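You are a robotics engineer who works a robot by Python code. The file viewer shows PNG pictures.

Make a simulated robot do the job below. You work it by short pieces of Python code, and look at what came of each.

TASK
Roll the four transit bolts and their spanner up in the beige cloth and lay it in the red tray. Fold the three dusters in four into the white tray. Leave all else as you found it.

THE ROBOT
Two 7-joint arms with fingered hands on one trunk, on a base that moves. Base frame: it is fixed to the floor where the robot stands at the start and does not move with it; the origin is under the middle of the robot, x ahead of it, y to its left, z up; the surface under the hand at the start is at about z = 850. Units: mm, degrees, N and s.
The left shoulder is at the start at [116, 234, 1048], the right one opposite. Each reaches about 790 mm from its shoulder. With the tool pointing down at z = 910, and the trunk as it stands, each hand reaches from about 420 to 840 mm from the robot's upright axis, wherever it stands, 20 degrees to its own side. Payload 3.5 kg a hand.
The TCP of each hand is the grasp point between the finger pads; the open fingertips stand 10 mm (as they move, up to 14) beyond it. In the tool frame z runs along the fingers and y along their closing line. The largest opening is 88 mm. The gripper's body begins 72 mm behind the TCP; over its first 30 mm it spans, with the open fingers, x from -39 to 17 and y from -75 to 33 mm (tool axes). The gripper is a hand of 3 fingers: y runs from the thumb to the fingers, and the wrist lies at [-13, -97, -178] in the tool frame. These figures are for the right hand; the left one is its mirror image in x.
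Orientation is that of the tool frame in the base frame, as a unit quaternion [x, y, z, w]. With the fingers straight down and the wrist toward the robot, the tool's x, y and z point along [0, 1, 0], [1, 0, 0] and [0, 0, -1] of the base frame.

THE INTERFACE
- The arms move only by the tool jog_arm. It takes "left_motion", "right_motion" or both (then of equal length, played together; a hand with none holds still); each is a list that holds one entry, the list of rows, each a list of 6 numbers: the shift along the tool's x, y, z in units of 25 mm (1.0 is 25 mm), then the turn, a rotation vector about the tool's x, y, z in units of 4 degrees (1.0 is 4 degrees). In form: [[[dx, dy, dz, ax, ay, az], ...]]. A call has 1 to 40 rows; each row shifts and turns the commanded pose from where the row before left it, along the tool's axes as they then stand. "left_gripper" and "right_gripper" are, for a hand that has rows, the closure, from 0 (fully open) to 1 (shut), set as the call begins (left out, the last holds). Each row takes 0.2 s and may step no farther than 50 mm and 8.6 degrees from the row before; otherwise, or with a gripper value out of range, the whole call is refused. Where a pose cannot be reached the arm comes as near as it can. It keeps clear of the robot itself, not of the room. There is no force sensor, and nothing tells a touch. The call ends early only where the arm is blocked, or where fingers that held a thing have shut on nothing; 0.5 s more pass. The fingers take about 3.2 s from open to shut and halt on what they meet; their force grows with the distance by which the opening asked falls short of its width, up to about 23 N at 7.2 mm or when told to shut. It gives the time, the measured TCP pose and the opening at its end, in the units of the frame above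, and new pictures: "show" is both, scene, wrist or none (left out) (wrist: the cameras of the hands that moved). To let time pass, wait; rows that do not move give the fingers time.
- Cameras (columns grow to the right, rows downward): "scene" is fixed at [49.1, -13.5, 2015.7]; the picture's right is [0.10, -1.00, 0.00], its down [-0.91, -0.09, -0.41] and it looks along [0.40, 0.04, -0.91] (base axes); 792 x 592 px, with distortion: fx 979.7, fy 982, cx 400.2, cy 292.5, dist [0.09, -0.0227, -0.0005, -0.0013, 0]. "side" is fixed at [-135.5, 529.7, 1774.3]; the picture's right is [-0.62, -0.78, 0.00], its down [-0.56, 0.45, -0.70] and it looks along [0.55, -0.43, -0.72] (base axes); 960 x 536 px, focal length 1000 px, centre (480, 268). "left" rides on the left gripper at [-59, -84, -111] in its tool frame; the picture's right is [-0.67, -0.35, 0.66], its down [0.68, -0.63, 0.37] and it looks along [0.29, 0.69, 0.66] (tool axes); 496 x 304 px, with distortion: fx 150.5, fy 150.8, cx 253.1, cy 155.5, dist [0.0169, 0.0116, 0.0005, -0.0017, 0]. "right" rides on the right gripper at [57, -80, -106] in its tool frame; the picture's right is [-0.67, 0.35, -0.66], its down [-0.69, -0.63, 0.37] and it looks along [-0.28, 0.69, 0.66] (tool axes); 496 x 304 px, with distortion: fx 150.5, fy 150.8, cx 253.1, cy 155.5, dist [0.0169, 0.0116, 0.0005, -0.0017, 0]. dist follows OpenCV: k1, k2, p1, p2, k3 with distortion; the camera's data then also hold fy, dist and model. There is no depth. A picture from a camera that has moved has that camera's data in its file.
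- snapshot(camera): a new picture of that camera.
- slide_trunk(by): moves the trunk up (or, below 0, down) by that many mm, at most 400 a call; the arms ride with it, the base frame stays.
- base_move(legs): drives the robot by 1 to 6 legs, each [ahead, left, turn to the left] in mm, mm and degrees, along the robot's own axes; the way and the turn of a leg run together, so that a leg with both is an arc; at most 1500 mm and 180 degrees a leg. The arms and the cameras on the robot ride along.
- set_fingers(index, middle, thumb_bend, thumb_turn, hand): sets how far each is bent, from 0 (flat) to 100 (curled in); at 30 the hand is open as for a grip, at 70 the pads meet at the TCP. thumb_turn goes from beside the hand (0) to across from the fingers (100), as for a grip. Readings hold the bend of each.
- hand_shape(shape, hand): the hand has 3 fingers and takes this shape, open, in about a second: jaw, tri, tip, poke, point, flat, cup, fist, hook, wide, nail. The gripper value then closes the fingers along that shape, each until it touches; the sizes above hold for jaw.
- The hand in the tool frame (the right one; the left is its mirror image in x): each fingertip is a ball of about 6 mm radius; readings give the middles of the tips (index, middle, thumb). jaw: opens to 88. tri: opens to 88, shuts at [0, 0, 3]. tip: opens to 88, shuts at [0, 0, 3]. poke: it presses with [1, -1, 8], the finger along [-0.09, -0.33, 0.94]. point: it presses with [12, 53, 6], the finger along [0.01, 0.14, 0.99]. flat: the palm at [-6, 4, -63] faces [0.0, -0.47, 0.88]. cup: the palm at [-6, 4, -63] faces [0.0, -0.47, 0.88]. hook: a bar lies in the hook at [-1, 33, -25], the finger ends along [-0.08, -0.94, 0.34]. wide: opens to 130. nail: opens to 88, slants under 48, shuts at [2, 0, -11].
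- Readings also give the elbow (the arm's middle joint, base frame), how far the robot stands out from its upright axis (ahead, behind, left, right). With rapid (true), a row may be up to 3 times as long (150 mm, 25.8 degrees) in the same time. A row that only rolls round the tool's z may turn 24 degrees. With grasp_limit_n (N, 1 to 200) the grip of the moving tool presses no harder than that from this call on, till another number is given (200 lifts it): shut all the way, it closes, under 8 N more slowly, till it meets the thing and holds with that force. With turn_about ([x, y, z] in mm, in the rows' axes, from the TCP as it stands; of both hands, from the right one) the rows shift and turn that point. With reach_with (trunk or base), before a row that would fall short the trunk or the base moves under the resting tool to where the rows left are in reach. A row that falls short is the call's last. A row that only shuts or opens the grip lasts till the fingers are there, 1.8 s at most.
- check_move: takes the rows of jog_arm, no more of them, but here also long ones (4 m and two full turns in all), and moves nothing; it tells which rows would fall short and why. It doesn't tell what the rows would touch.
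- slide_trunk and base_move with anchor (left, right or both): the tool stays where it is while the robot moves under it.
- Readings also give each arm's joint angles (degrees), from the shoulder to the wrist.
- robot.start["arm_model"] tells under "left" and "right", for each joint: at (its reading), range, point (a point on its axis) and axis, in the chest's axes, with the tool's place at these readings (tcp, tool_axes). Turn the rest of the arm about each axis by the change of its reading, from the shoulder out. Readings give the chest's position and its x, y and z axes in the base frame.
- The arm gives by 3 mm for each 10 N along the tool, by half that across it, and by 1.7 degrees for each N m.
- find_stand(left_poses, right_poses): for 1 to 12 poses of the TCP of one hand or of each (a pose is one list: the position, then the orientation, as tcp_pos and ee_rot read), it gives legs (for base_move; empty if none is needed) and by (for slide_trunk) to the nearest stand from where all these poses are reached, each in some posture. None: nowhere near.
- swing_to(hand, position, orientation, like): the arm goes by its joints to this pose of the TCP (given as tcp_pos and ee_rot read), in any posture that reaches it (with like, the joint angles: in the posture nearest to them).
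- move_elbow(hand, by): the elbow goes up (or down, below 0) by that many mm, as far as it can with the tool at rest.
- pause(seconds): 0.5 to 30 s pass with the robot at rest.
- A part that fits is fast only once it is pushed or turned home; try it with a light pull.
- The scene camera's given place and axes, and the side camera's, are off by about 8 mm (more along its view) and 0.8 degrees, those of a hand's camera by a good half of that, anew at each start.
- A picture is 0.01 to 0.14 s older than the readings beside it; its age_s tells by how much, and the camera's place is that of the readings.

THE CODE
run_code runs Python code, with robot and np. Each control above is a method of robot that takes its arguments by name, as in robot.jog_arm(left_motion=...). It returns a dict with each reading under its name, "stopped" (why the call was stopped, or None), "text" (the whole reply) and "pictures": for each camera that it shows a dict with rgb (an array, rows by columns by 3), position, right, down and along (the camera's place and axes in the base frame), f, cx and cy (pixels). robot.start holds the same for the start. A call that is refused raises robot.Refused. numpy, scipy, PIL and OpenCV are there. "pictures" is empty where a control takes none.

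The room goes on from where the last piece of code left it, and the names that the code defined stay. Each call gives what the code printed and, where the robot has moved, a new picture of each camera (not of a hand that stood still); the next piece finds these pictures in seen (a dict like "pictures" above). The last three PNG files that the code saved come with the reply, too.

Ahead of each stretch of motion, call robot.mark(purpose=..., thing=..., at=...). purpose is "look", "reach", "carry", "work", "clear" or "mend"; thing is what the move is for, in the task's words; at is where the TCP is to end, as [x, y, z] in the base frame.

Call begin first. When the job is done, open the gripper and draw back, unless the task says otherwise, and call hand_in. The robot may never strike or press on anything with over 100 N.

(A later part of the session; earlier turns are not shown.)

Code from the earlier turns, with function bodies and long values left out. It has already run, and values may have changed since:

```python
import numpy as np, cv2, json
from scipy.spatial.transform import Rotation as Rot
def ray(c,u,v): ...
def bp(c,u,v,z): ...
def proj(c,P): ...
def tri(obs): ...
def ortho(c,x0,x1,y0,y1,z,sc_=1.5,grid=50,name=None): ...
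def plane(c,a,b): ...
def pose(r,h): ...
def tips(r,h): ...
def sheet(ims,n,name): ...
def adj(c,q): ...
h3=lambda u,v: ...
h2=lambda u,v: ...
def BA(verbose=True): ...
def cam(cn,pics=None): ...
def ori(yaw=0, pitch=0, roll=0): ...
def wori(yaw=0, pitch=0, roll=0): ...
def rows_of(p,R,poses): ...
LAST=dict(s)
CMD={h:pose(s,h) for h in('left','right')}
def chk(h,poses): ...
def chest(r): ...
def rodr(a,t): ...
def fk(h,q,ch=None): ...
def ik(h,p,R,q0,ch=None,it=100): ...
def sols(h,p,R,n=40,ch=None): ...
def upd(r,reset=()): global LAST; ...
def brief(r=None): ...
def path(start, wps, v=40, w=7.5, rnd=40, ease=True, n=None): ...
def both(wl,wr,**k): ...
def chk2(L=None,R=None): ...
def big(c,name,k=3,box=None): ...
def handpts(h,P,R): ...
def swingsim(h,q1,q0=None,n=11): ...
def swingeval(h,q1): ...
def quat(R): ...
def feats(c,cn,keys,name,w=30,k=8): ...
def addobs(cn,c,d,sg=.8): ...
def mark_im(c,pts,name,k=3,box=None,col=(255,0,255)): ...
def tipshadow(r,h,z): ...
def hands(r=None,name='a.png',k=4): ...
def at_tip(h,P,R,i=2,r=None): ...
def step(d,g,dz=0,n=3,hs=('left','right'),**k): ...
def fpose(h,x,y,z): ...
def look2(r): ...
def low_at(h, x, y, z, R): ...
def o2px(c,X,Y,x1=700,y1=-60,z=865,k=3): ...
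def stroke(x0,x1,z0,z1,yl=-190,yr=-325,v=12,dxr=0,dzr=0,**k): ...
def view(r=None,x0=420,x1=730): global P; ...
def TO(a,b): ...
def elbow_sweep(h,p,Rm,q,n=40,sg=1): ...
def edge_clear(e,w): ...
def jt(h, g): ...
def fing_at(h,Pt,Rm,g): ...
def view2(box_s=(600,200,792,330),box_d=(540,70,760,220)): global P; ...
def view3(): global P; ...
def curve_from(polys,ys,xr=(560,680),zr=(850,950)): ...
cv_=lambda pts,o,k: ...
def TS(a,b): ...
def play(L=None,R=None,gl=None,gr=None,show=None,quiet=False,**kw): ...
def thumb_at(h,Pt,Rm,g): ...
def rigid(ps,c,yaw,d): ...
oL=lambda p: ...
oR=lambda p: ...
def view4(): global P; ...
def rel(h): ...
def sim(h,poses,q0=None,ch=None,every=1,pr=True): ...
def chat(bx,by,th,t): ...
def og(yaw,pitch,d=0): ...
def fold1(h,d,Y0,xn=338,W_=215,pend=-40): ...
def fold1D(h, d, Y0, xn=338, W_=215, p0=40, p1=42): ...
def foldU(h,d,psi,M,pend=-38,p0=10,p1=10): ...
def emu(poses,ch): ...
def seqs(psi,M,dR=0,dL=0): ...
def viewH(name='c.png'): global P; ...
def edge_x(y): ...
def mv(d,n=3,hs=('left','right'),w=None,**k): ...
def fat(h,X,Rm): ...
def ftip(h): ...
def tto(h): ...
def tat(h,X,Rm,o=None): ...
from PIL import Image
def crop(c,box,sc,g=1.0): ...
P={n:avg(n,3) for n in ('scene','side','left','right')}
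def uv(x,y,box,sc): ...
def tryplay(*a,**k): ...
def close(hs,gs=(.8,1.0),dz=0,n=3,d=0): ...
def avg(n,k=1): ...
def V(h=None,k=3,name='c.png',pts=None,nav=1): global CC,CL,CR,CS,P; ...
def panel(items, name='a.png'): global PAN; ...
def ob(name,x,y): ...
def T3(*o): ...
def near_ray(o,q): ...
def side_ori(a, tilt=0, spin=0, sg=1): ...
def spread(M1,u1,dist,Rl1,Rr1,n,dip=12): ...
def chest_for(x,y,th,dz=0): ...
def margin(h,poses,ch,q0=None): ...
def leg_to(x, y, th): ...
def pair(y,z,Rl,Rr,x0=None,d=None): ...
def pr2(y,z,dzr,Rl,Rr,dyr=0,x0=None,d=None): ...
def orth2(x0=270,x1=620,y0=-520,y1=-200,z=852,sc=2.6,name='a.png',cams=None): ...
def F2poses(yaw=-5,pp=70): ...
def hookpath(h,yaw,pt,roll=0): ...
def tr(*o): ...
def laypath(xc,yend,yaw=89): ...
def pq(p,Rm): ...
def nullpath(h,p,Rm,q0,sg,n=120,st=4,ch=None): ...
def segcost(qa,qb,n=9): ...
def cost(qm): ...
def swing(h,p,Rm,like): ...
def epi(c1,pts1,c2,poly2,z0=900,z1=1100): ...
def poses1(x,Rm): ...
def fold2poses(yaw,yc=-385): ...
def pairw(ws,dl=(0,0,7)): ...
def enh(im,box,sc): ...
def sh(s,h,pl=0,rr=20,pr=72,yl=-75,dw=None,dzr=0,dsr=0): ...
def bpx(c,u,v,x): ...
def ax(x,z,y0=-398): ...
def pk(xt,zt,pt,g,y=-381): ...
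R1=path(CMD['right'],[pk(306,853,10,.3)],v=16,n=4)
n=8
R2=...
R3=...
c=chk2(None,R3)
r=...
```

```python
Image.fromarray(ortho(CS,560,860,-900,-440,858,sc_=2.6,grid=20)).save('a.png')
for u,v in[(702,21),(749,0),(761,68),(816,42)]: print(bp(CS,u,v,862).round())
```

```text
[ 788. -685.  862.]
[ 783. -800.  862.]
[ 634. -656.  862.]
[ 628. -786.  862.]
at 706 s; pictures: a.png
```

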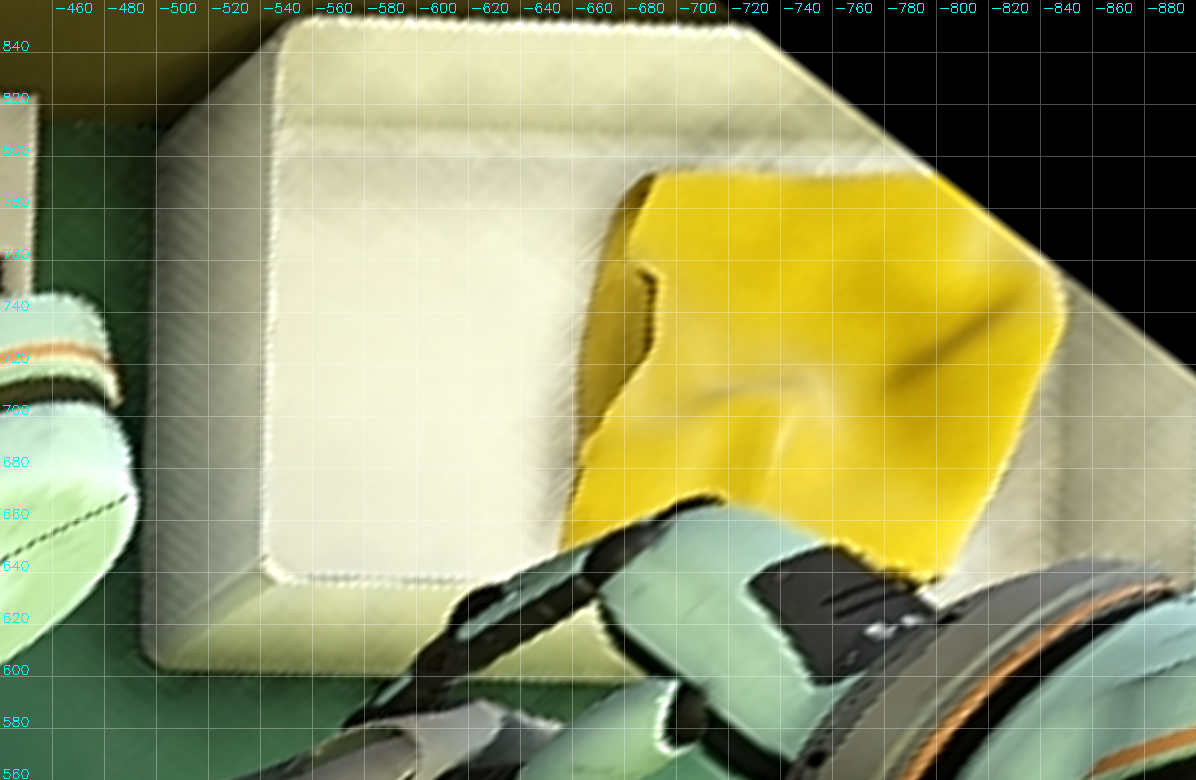

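```python
def riding(h,b,dz=0):
    bx,by,th=LAST['robot x, y, heading']; Rz=Rot.from_euler('z',b[2]-th,degrees=True).as_matrix(); p,Rm=CMD[h]
    return (Rz@(p-[bx,by,0])+[b[0],b[1],dz],Rz@Rm)
def laytray(xc=702,yend=-642,zend=872,yaw=89):
    return [((xc-15,-420,1035),ori(yaw-8,22)),((xc,-470,995),ori(yaw,27)),((xc,-520,955),ori(yaw,30)),((xc,-575,925),ori(yaw,30)),((xc,yend+18,897),ori(yaw,28)),((xc,yend,zend),ori(yaw,22))]
for b,dz in(((-5,-600,20),0),((-5,-600,20),60),((-5,-600,20),100),((-5,-640,25),60),((-20,-560,15),60),((-5,-520,10),40)):
    st=riding('right',b,dz); ps=path(st,laytray(),v=30,w=7,rnd=20)
    o=sim('right',ps,ch=chest_for(*b,dz),pr=False)
    print(b,dz,st[0].round(),riding('left',b,dz)[0].round(),margin('right',ps,chest_for(*b,dz)),'elbow min z',round(min(a[2][3][2] for a in o)),'end q',o[-1][0].round(),o[-1][2][3].round())
```

```text
(-5, -600, 20) 0 [ 541. -326. 1030.] [ 518. -184.  975.] (41, np.float64(0.001)) elbow min z 904 end q [  61.   42.    7.   63.  122. -111.  -26.] [ 446. -850.  904.]
(-5, -600, 20) 60 [ 541. -326. 1090.] [ 518. -184. 1035.] (42, np.float64(0.001)) elbow min z 944 end q [  57.   40.    5.   59.  120. -105.  -36.] [ 435. -850.  945.]
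(-5, -600, 20) 100 [ 541. -326. 1130.] [ 518. -184. 1075.] (42, np.float64(0.001)) elbow min z 974 end q [  55.   38.    4.   55.  118. -101.  -43.] [ 430. -847.  975.]
(-5, -640, 25) 60 [ 515. -320. 1090.] [ 480. -180. 1035.] (43, np.float64(0.001)) elbow min z 932 end q [  52.   41.    7.   66.  118. -101.  -33.] [ 443. -873.  933.]
(-20, -560, 15) 60 [ 548. -335. 1090.] [ 537. -191. 1035.] (39, np.float64(0.001)) elbow min z 980 end q [  68.   37.    3.   41.  119. -109.  -44.] [ 426. -811.  980.]
(-5, -520, 10) 40 [ 580. -345. 1070.] [ 582. -201. 1015.] (38, np.float64(0.001)) elbow min z 972 end q [  72.   36.    3.   40.  121. -114.  -42.] [ 426. -795.  973.]
at 706 s; pictures: none, as the robot has not moved
```

```python
b=(-15,-555,15)
st=riding('right',b,0); ps=path(st,laytray(),v=30,w=7,rnd=20); o=sim('right',ps,ch=chest_for(*b,0),pr=False); print(margin('right',ps,chest_for(*b,0)),round(min(a[2][3][2] for a in o)))
r=upd(robot.base_move(legs=[leg_to(*b)]),reset=('left','right')); brief()
R1=path(CMD['right'],[((640,-425,1042),ori(72,18)),((697,-462,1022),ori(89,25))],v=32,w=7.5,rnd=30)
R2=path(R1[-1],laytray()[1:],v=30,w=7,rnd=20)
c=chk2(None,R1+R2); print(c)
if 'every row' in c:
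    r=tryplay(None,R1,quiet=True); brief()
    V(False,nav=2)
    panel([('left',(140,0,440,220),3),('right',(80,80,330,304),3),('side',(560,0,760,150),4)],'b.png')
```

```text
(39, np.float64(0.001)) 932
t 708.3 stopped None base [-12.5, -554.3, 15.6] chest [42.9, -538.3, 1042.5]
  left [ 543.3 -186.4  974.8] err [0. 0. 0.] 0.0 w 26.8 q [72, 60, -22, 92, 109, -89, 19] el [196.0, -46.0, 993.0]
  right [ 554.1 -329.7 1030.3] err [0. 0. 0.] 0.0 w 1.6 q [95, 18, -31, 87, 77, -118, 78] el [443.0, -646.0, 1011.0]
every row is in reach
t 711.4 stopped None base [-12.5, -554.3, 15.6] chest [43.4, -538.9, 1042.4]
  left [ 543.5 -186.9  974.7] err [ 0.2 -0.5 -0.1] 0.2 w 26.8 q [72, 60, -22, 92, 109, -89, 19] el [196.0, -46.0, 993.0]
  right [ 697.  -462.4 1022.3] err [ 0.  -0.4  0.3] 0.2 w 1.6 q [92, 28, -2, 46, 112, -105, -18] el [460.0, -715.0, 1017.0]
at 712 s; pictures: scene, right, left, side
```

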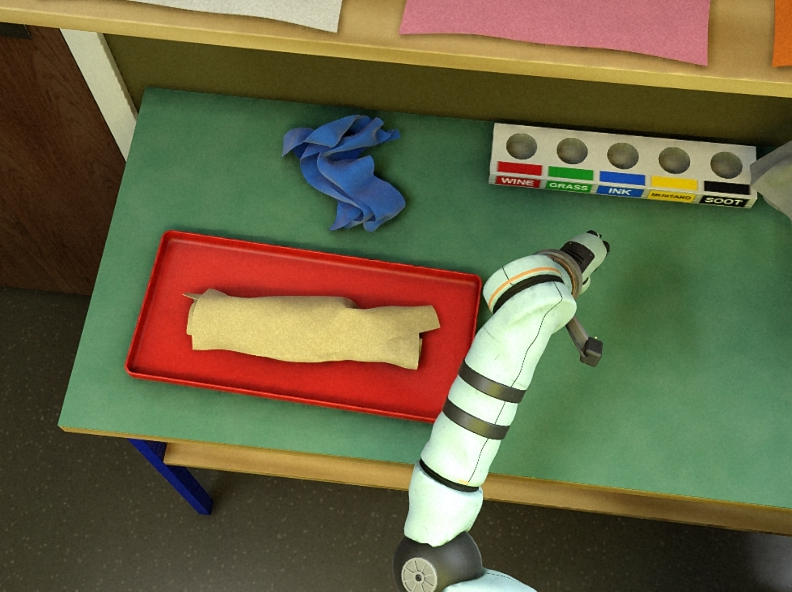

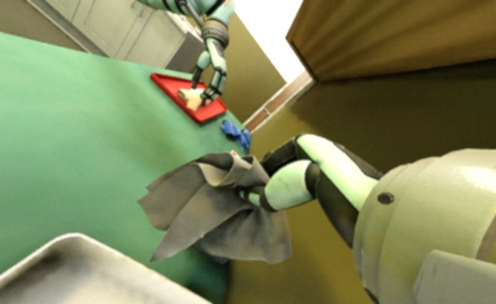

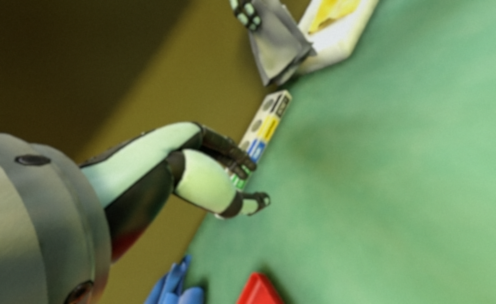

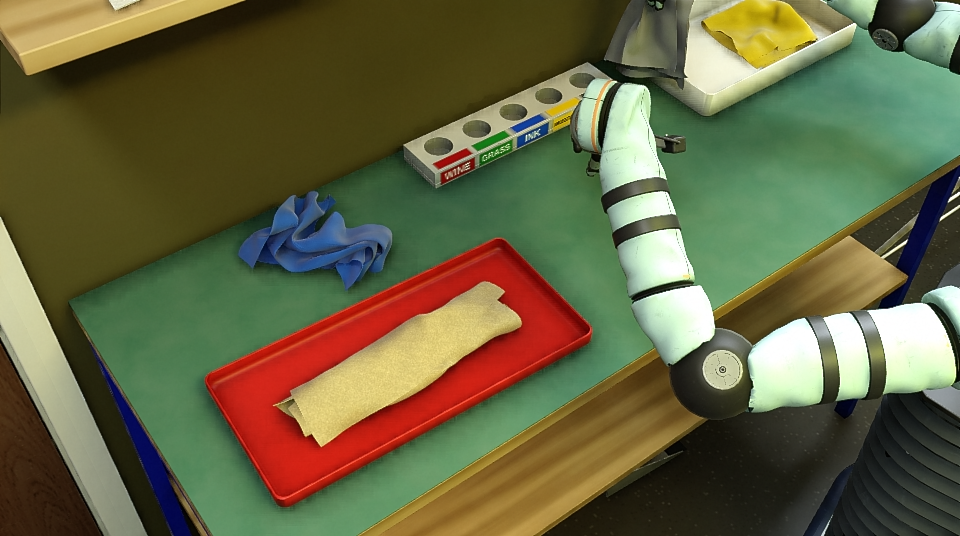

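```python
panel([('left',(220,0,340,110),6),('right',(110,120,320,290),4),('side',(590,0,720,110),5)],'b.png')
```

```text
at 712 s; pictures: none, as the robot has not moved
```

View /tmp/b.png

```text
The path /tmp/b.png does not exist. Please provide a valid path.
```

```python
import os; print(os.getcwd())
panel([('left',(220,0,340,110),6),('right',(110,120,320,290),4),('side',(590,0,720,110),5)],'d.png')
```

```text
/workdir/runs/start0
at 712 s; pictures: none, as the robot has not moved
```

View /workdir/runs/start0/d.png

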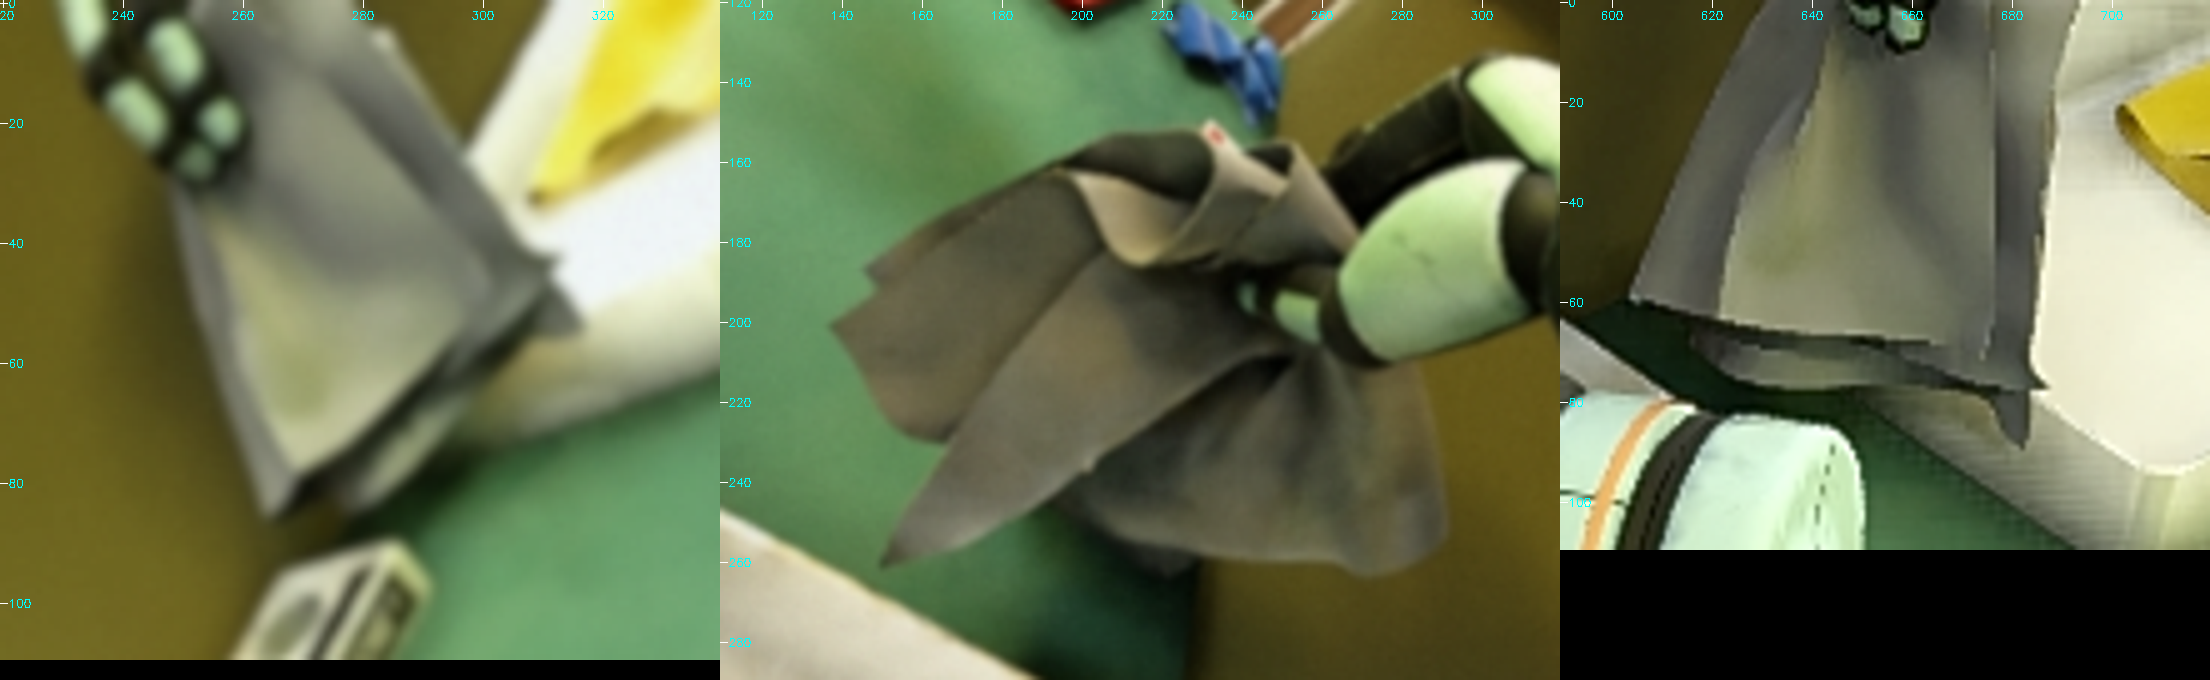

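```python
tr(('right',150,261),('side',683,89),('left',317,54))
tr(('right',137,201),('side',687,77),('left',312,43))
tr(('side',603,59),('left',264,86))
for u,v in[(111,248),(150,270),(188,289)]: print(bp(CR,u,v,893).round())
```

```text
[ 665.6 -497.5  886.8] [16.5 12.1  7.7]
[ 630.2 -469.2  928.8] [3.8 1.8 3.9]
[ 741.5 -405.4  926.7] [1.1 1.1]
[ 642. -497.  893.]
[ 685. -499.  893.]
[ 734. -499.  893.]
at 712 s; pictures: none, as the robot has not moved
```

```python
R2=path(CMD['right'],[((700,-450,988),ori(89,25)),((703,-485,972),ori(89,28)),((704,-528,948),ori(89,30)),((704,-575,922),ori(89,30))],v=20,w=7,rnd=18)
c=chk2(None,R2); print(c)
if 'every row' in c:
    r=tryplay(None,R2,quiet=True); brief()
    V(False,nav=2)
    panel([('left',(260,0,380,110),5),('right',(110,90,330,290),4),('side',(600,0,780,130),4)],'b.png')
```

```text
every row is in reach
t 714.8 stopped None base [-12.5, -554.3, 15.6] chest [43.4, -539.4, 1042.4]
  left [ 543.6 -187.3  974.8] err [ 0.3 -0.9  0. ] 0.2 w 26.8 q [72, 60, -22, 92, 109, -89, 19] el [196.0, -46.0, 993.0]
  right [ 703.6 -575.8  921.4] err [-0.4 -0.8 -0.6] 0.3 w 1.3 q [73, 35, 6, 53, 122, -110, -28] el [441.0, -788.0, 937.0]
at 715 s; pictures: scene, right, side
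```

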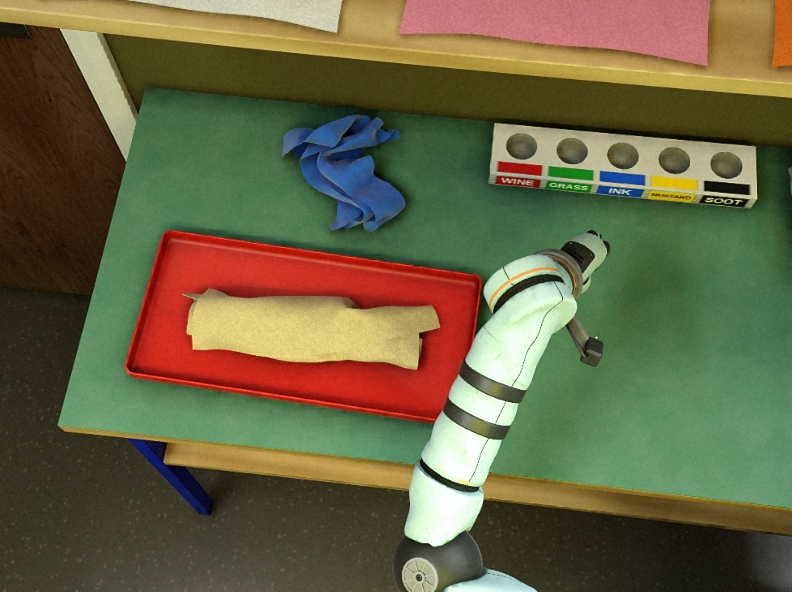

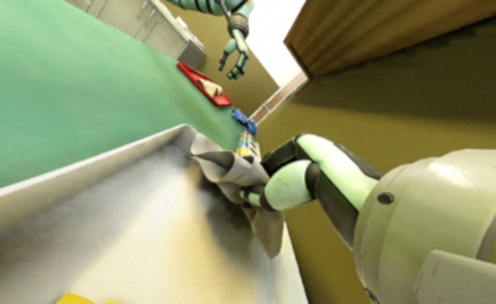

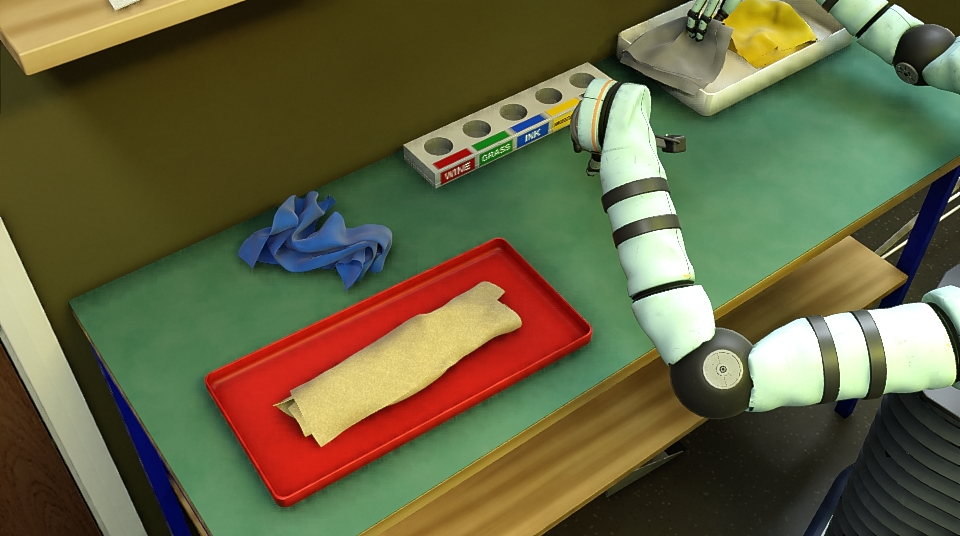

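View /workdir/runs/start0/b.png

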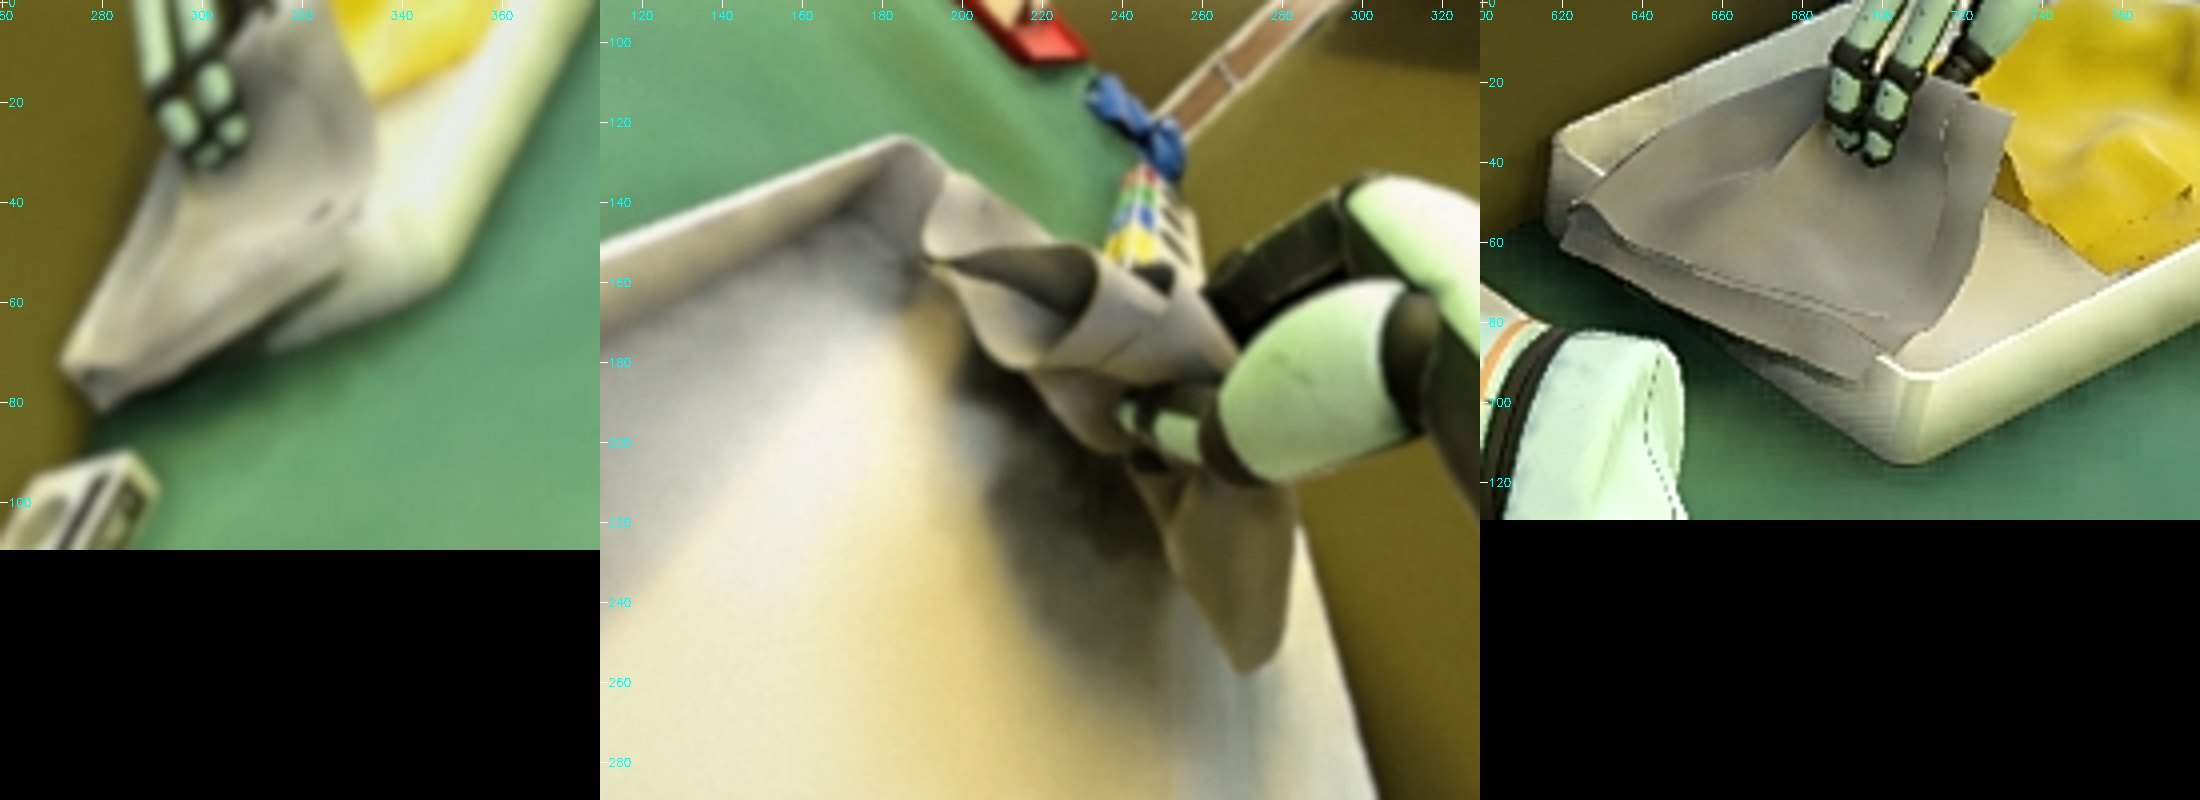

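```python
R2=path(CMD['right'],[((708,-612,895),ori(89,26)),((711,-645,874),ori(89,18))],v=16,w=7,rnd=15)
c=chk2(None,R2); print(c)
if 'every row' in c:
    r=tryplay(None,R2,quiet=True); brief()
    V(False,nav=2)
    panel([('left',(260,0,380,110),4),('right',(110,90,330,290),3),('side',(600,0,780,130),4)],'b.png')
```

```text
every row is in reach
t 716.7 stopped None base [-12.5, -554.3, 15.6] chest [43.2, -539.2, 1042.5]
  left [ 543.6 -187.1  974.7] err [ 0.3 -0.7 -0.1] 0.2 w 26.8 q [72, 60, -22, 92, 109, -89, 19] el [196.0, -46.0, 993.0]
  right [ 710.9 -645.2  874.1] err [-0.1 -0.2  0.1] 0.2 w 1.3 q [72, 40, 4, 48, 121, -117, -31] el [439.0, -813.0, 945.0]
at 717 s; pictures: scene, right, side, b.png
```

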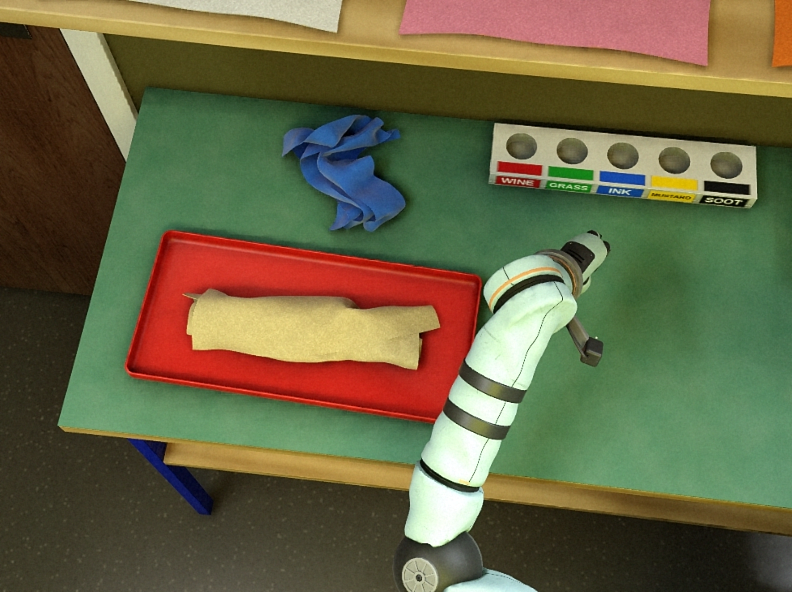

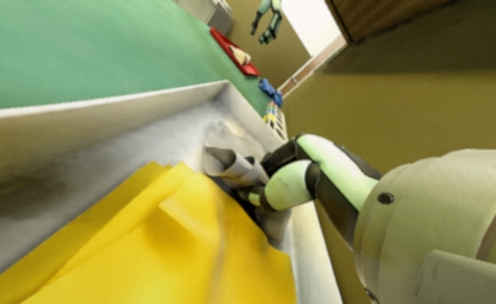

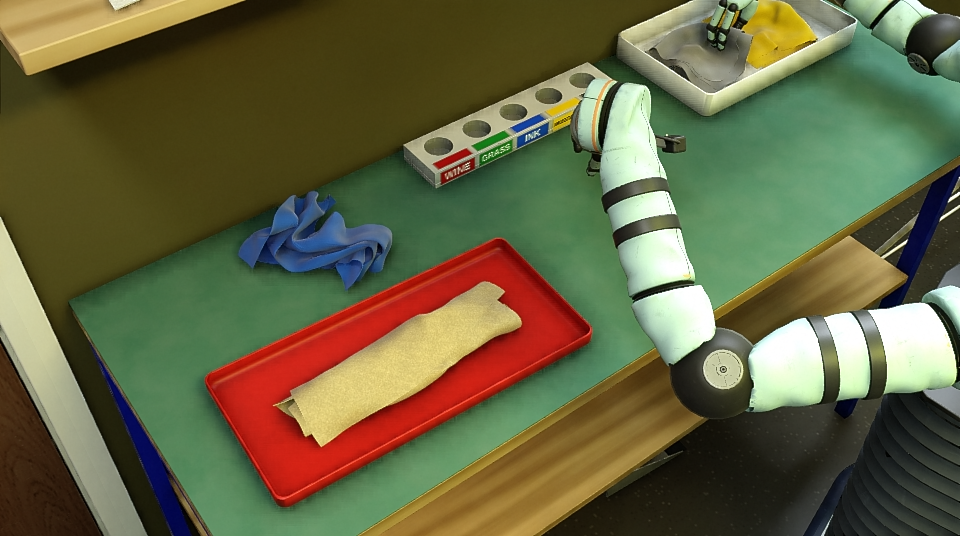

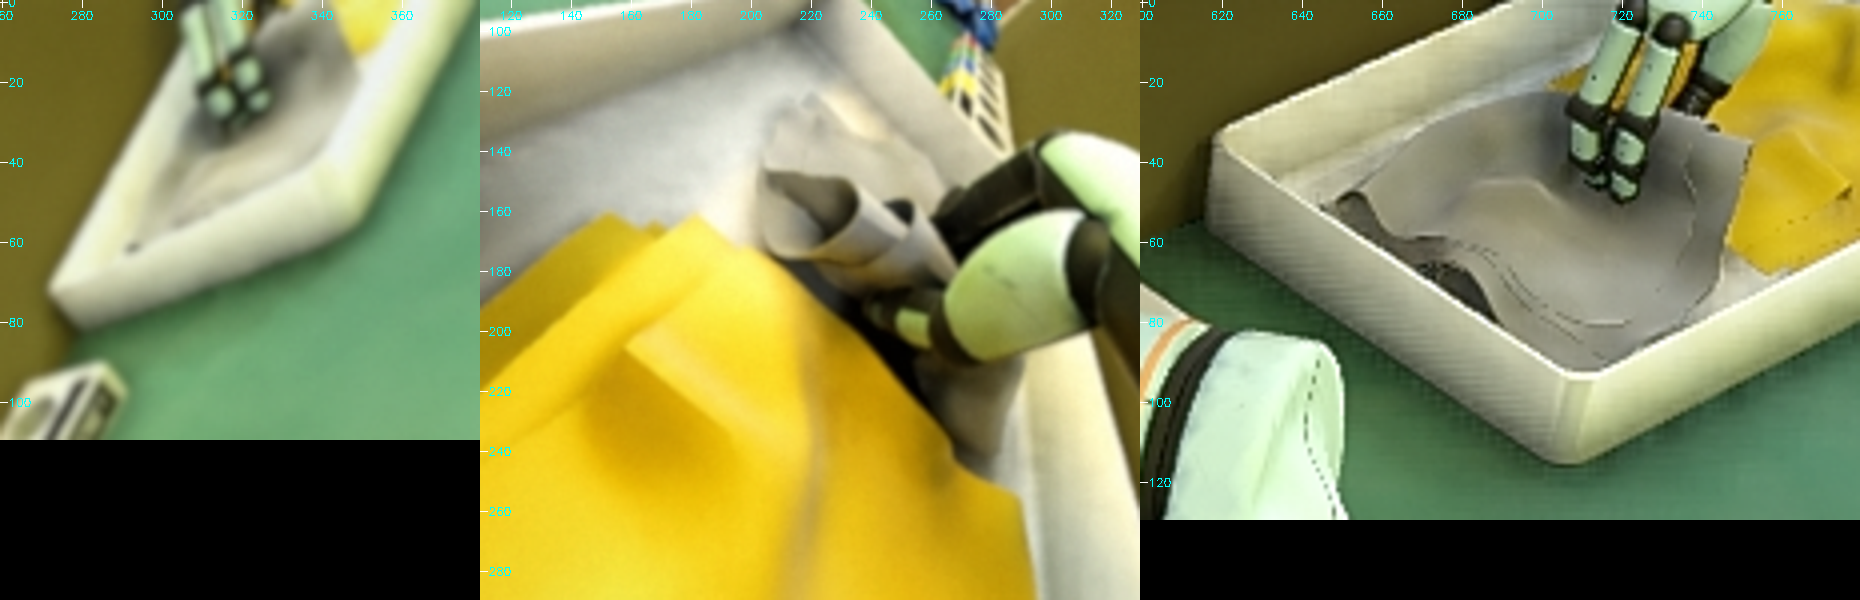

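```python
robot.mark(purpose='clear',thing='grey duster in the white tray',at=[560,-560,1020])
f0=tips(LAST,'right')[:2].mean(0); print(f0)
R2=[fing_at('right',f0+np.array([0,-8,0])*(i+1)/7,ori(89,18-(i+1)*3.4),max(.56,.98-(i+1)*.0625)) for i in range(7)]
R3=path(R2[-1],[(R2[-1][0]+[-2,-3,45],ori(89,0)),((640,-640,985),ori(70,10))],v=26,w=6,rnd=25)
c=chk2(None,R2+R3); print(c)
if 'every row' in c:
    r=tryplay(None,R2+R3,gr=.56,quiet=True); brief()
    V(False,nav=2)
    panel([('left',(260,0,380,110),4),('right',(150,60,400,300),3),('side',(600,0,860,130),4)],'b.png')
```

```text
[ 712.6 -639.2  872.5]
every row is in reach
t 720.1 stopped None base [-12.5, -554.3, 15.6] chest [43.3, -539.6, 1042.0]
  left [ 543.7 -187.4  974.8] err [ 0.4 -1.   0. ] 0.2 w 26.8 q [72, 60, -22, 92, 109, -89, 19] el [197.0, -46.0, 993.0]
  right [ 638.7 -639.9  984.6] err [-1.3  0.1 -0.4] 0.3 w 37.4 q [66, 51, 0, 90, 119, -114, 16] el [422.0, -873.0, 950.0]
at 720 s; pictures: scene, right, side
```

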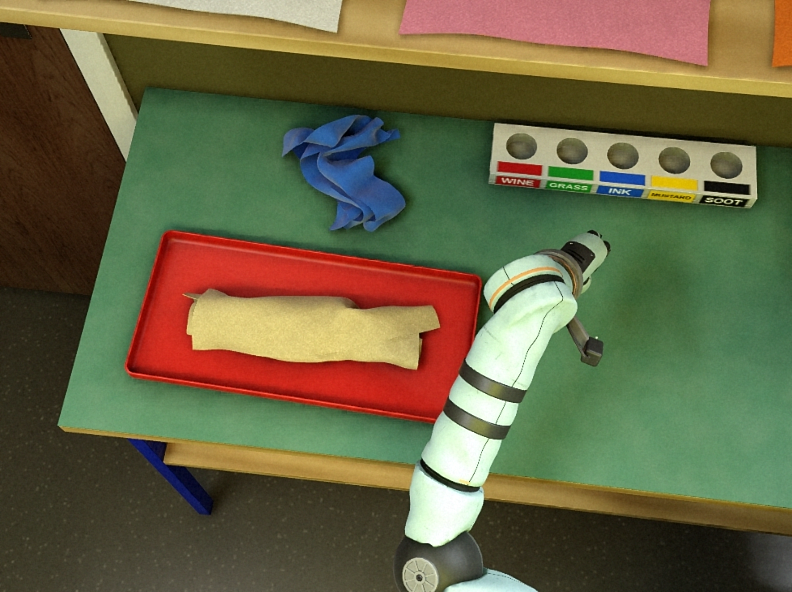

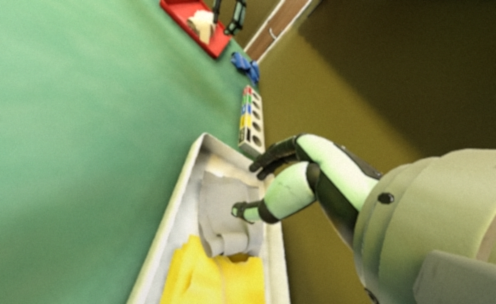

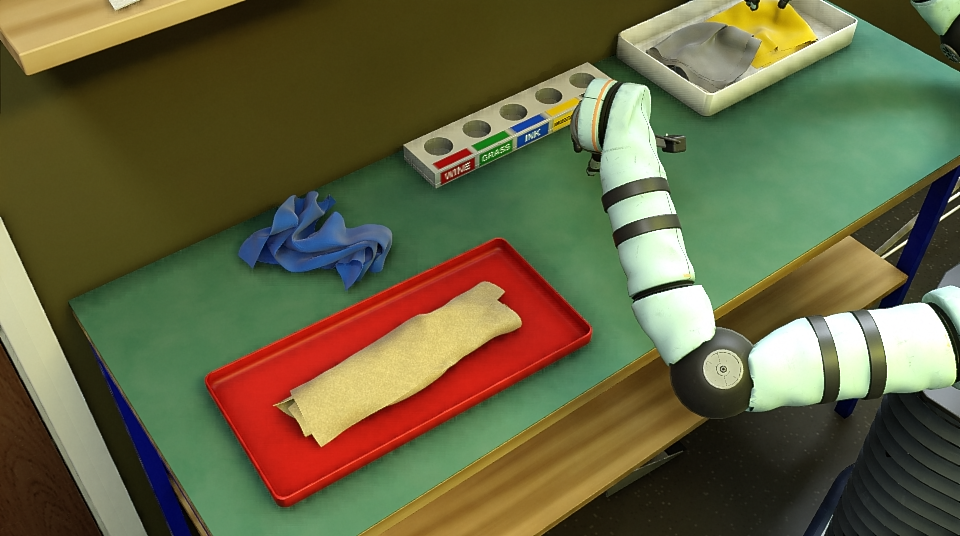

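```python
V(False,nav=6)
panel([('right',(150,130,300,304),5),('side',(610,0,860,125),4)],'b.png')
panel([('scene',(270,100,420,245),6),('side',(228,180,403,298),5)],'a.png')
```

```text
at 720 s; pictures: b.png, a.png
```

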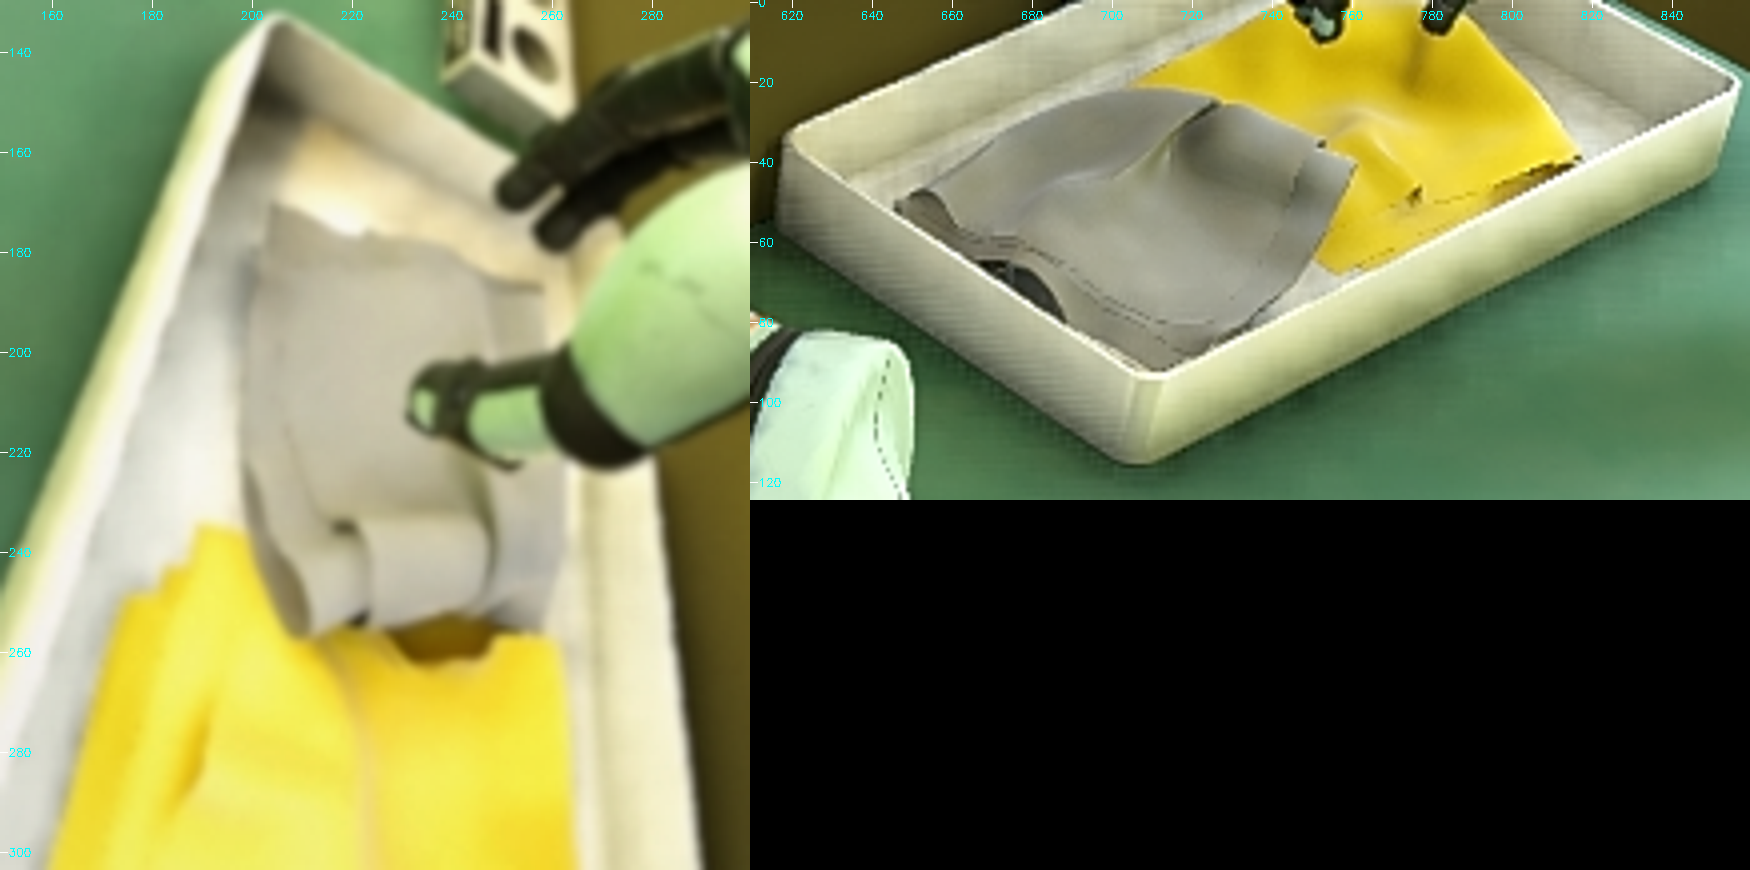

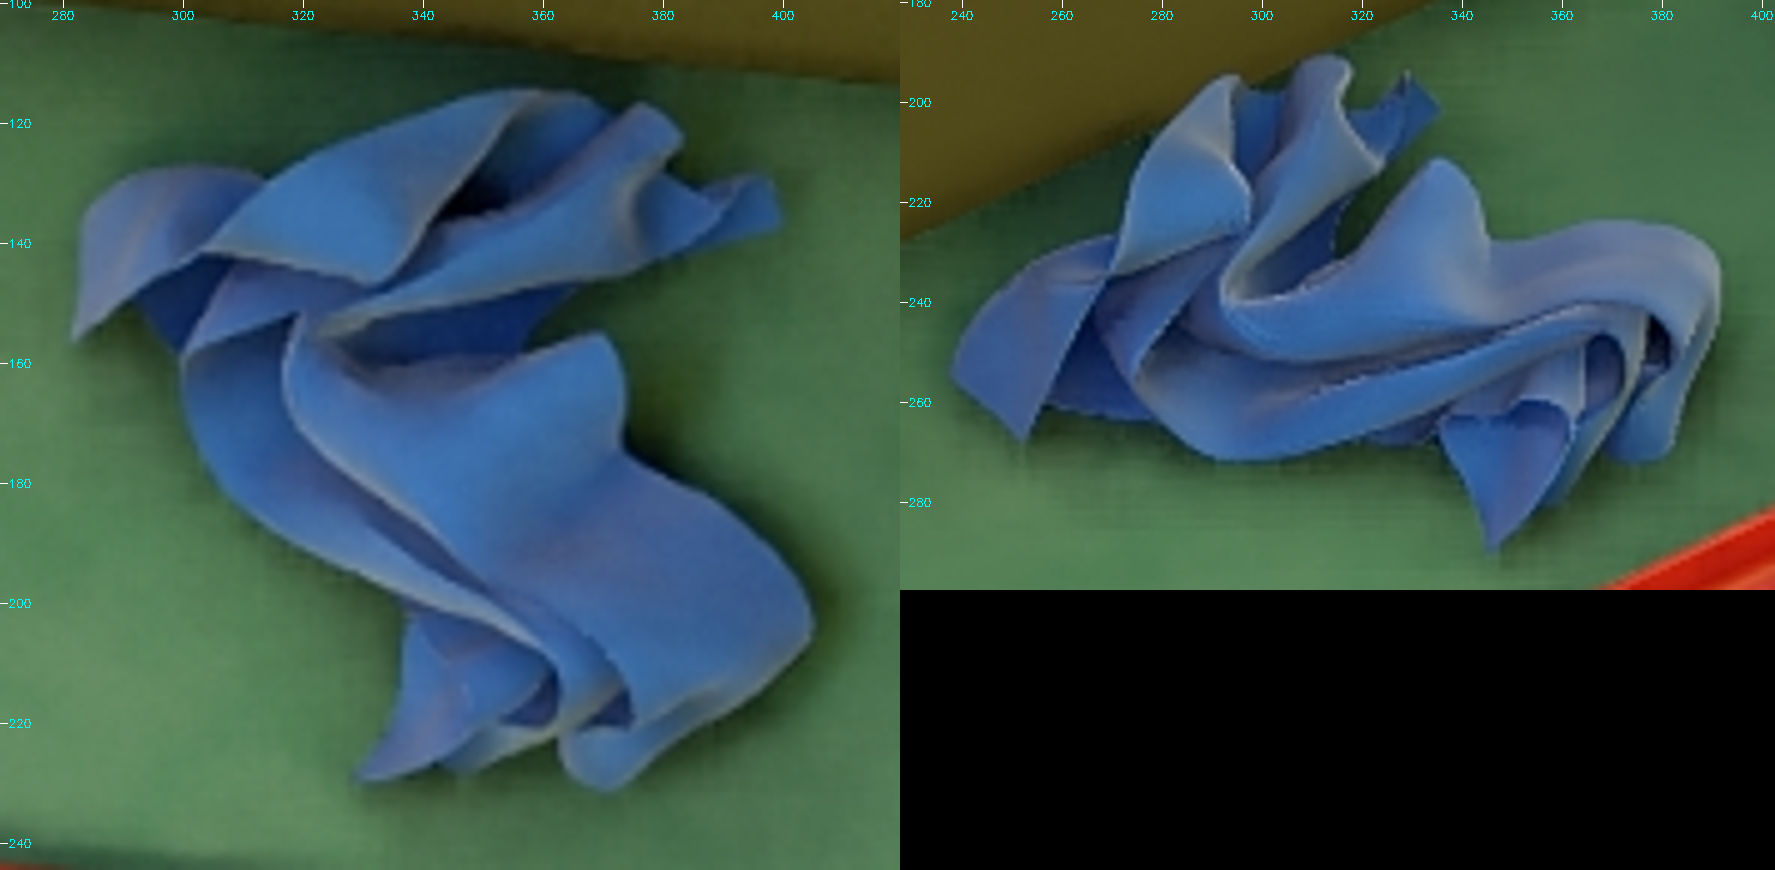

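```python
for nm,a,b in[('far-left corner',(281.5,156.5),(252,268)),('near corner',(329,229),(346,289)),('far-right a',(396,129),(329,194)),('far-right b',(399.5,137),(335.5,202)),
 ('peak1',(304,141),(270,234)),('flap',(333,146),(297,223)),('ridge',(317,165),(293,241)),('left ridge',(300,159),(275,256)),('near edge pk',(347,214),(352,260)),('near edge2',(338,202),(335,264)),('far pk',(358,115),(294,195)),('far pk2',(377,117),(315,191)),('fl hump',(284,135),(238,253))]:
    print(nm,end=' '); tr(('scene',*a),('side',*b))
Image.fromarray(np.hstack([enh(np.asarray(P['scene']['rgb']),(270,100,420,245),6)[:840],np.pad(enh(np.asarray(P['side']['rgb']),(228,180,403,298),6),((0,132),(0,0),(0,0)))])).save('a.png')
```

```text
far-left corner [743.8 202.  859.2] [0.1 0.1]
near corner [641.5 125.6 855.2] [0.1 0.1]
far-right a [798.3  50.1 864.8] [0.6 0.6]
far-right b [794.3  44.5 850.4] [0.2 0.2]
peak1 [746.7 167.9 897.6] [0.3 0.3]
flap [744.2 129.3 895.9] [0.3 0.3]
ridge [717.6 148.9 893.5] [3. 3.]
left ridge [732.7 173.5 873. ] [1.1 1.1]
near edge pk [654.8 102.8 880.8] [2.5 2.5]
near edge2 [677.7 117.2 865.8] [0.6 0.6]
far pk [798.8 101.7 890.9] [0.4 0.4]
far pk2 [796.5  74.3 887.3] [3.1 3.1]
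fl hump [777.7 203.  860.2] [0.5 0.5]
at 720 s; pictures: a.png
```

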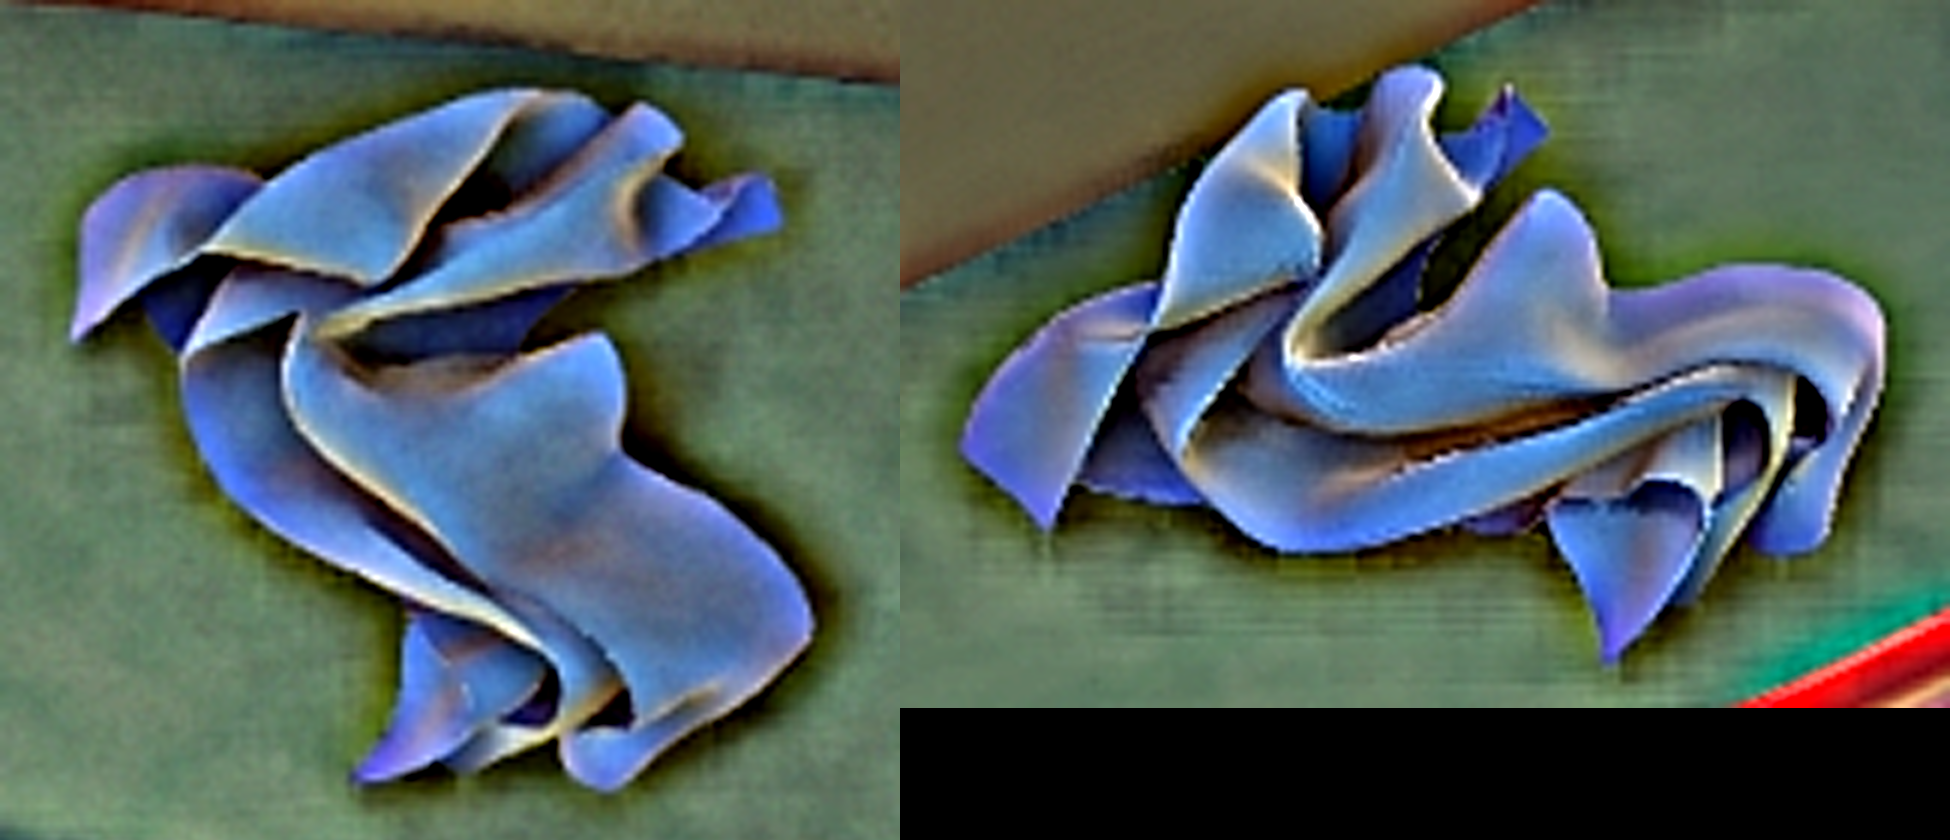

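```python
def spin(Rm,a): return Rm@Rot.from_euler('z',a,degrees=True).as_matrix()
RlG=spin(ori(-30,42),-38); print(RlG.round(2))
pG=thumb_at('left',(753,181,862),RlG,.65)[0]; print(pG, 'cam',pG+RlG@[-59,-84,-111],'wrist',pG+RlG@[13,-97,-178], (pG+jt('left',.65)@RlG.T).round())
for b,dz in(((-12,130,0),0),((-12,130,0),80),((-12,170,6),0),((-12,170,6),80),((-12,80,0),60)):
    ch=chest_for(*b,dz); st=riding('left',b,dz); ps=path(st,[(pG+[-40,25,50],RlG),(pG,RlG)],v=30); o=sim('left',ps,ch=ch,pr=False)
    st2=riding('right',b,dz); ps2=path(st2,[((650,110,930),ori(80,5)),((650,110,868),ori(80,5))],v=30); o2=sim('right',ps2,ch=ch,pr=False)
    print(b,dz,margin('left',ps,ch),o[-1][0].round(),o[-1][2][3].round(),o[-1][2][5].round(),'|',margin('right',ps2,ch),o2[-1][2][3].round())
```

```text
[[-0.   0.8  0.6]
 [ 0.9  0.2 -0.3]
 [-0.4  0.5 -0.7]]
[769.  187.  875.1] cam [636.3 150.2 937.6] wrist [586.8 235.1 950.9] [[788. 186. 886.]
 [789. 199. 880.]
 [753. 181. 862.]]
(-12, 130, 0) 0 (44, np.float64(0.0)) [ 69.  21. -28.  72.  12. -54.  84.] [359. 396. 882.] [587. 235. 951.] | (40, np.float64(0.0)) [ 389. -105.  949.]
(-12, 130, 0) 80 (37, np.float64(0.0)) [ 62.  14. -22.  63.  -2. -41.  80.] [335. 371. 926.] [587. 235. 951.] | (37, np.float64(0.001)) [375. -98. 994.]
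(-12, 170, 6) 0 (32, np.float64(0.0)) [ 79.   9. -34.  56.   6. -48.  88.] [353. 396. 913.] [587. 235. 951.] | (46, np.float64(0.0)) [399. -99. 920.]
(-12, 170, 6) 80 (26, np.float64(0.0)) [ 74.   3. -28.  44. -13. -35.  89.] [334. 371. 965.] [587. 235. 951.] | (47, np.float64(0.001)) [380. -90. 962.]
(-12, 80, 0) 60 (43, np.float64(0.0)) [ 60.  20. -20.  70.   8. -43.  73.] [331. 357. 905.] [587. 235. 951.] | (33, np.float64(0.001)) [ 382. -117.  997.]
at 720 s; pictures: none, as the robot has not moved
```

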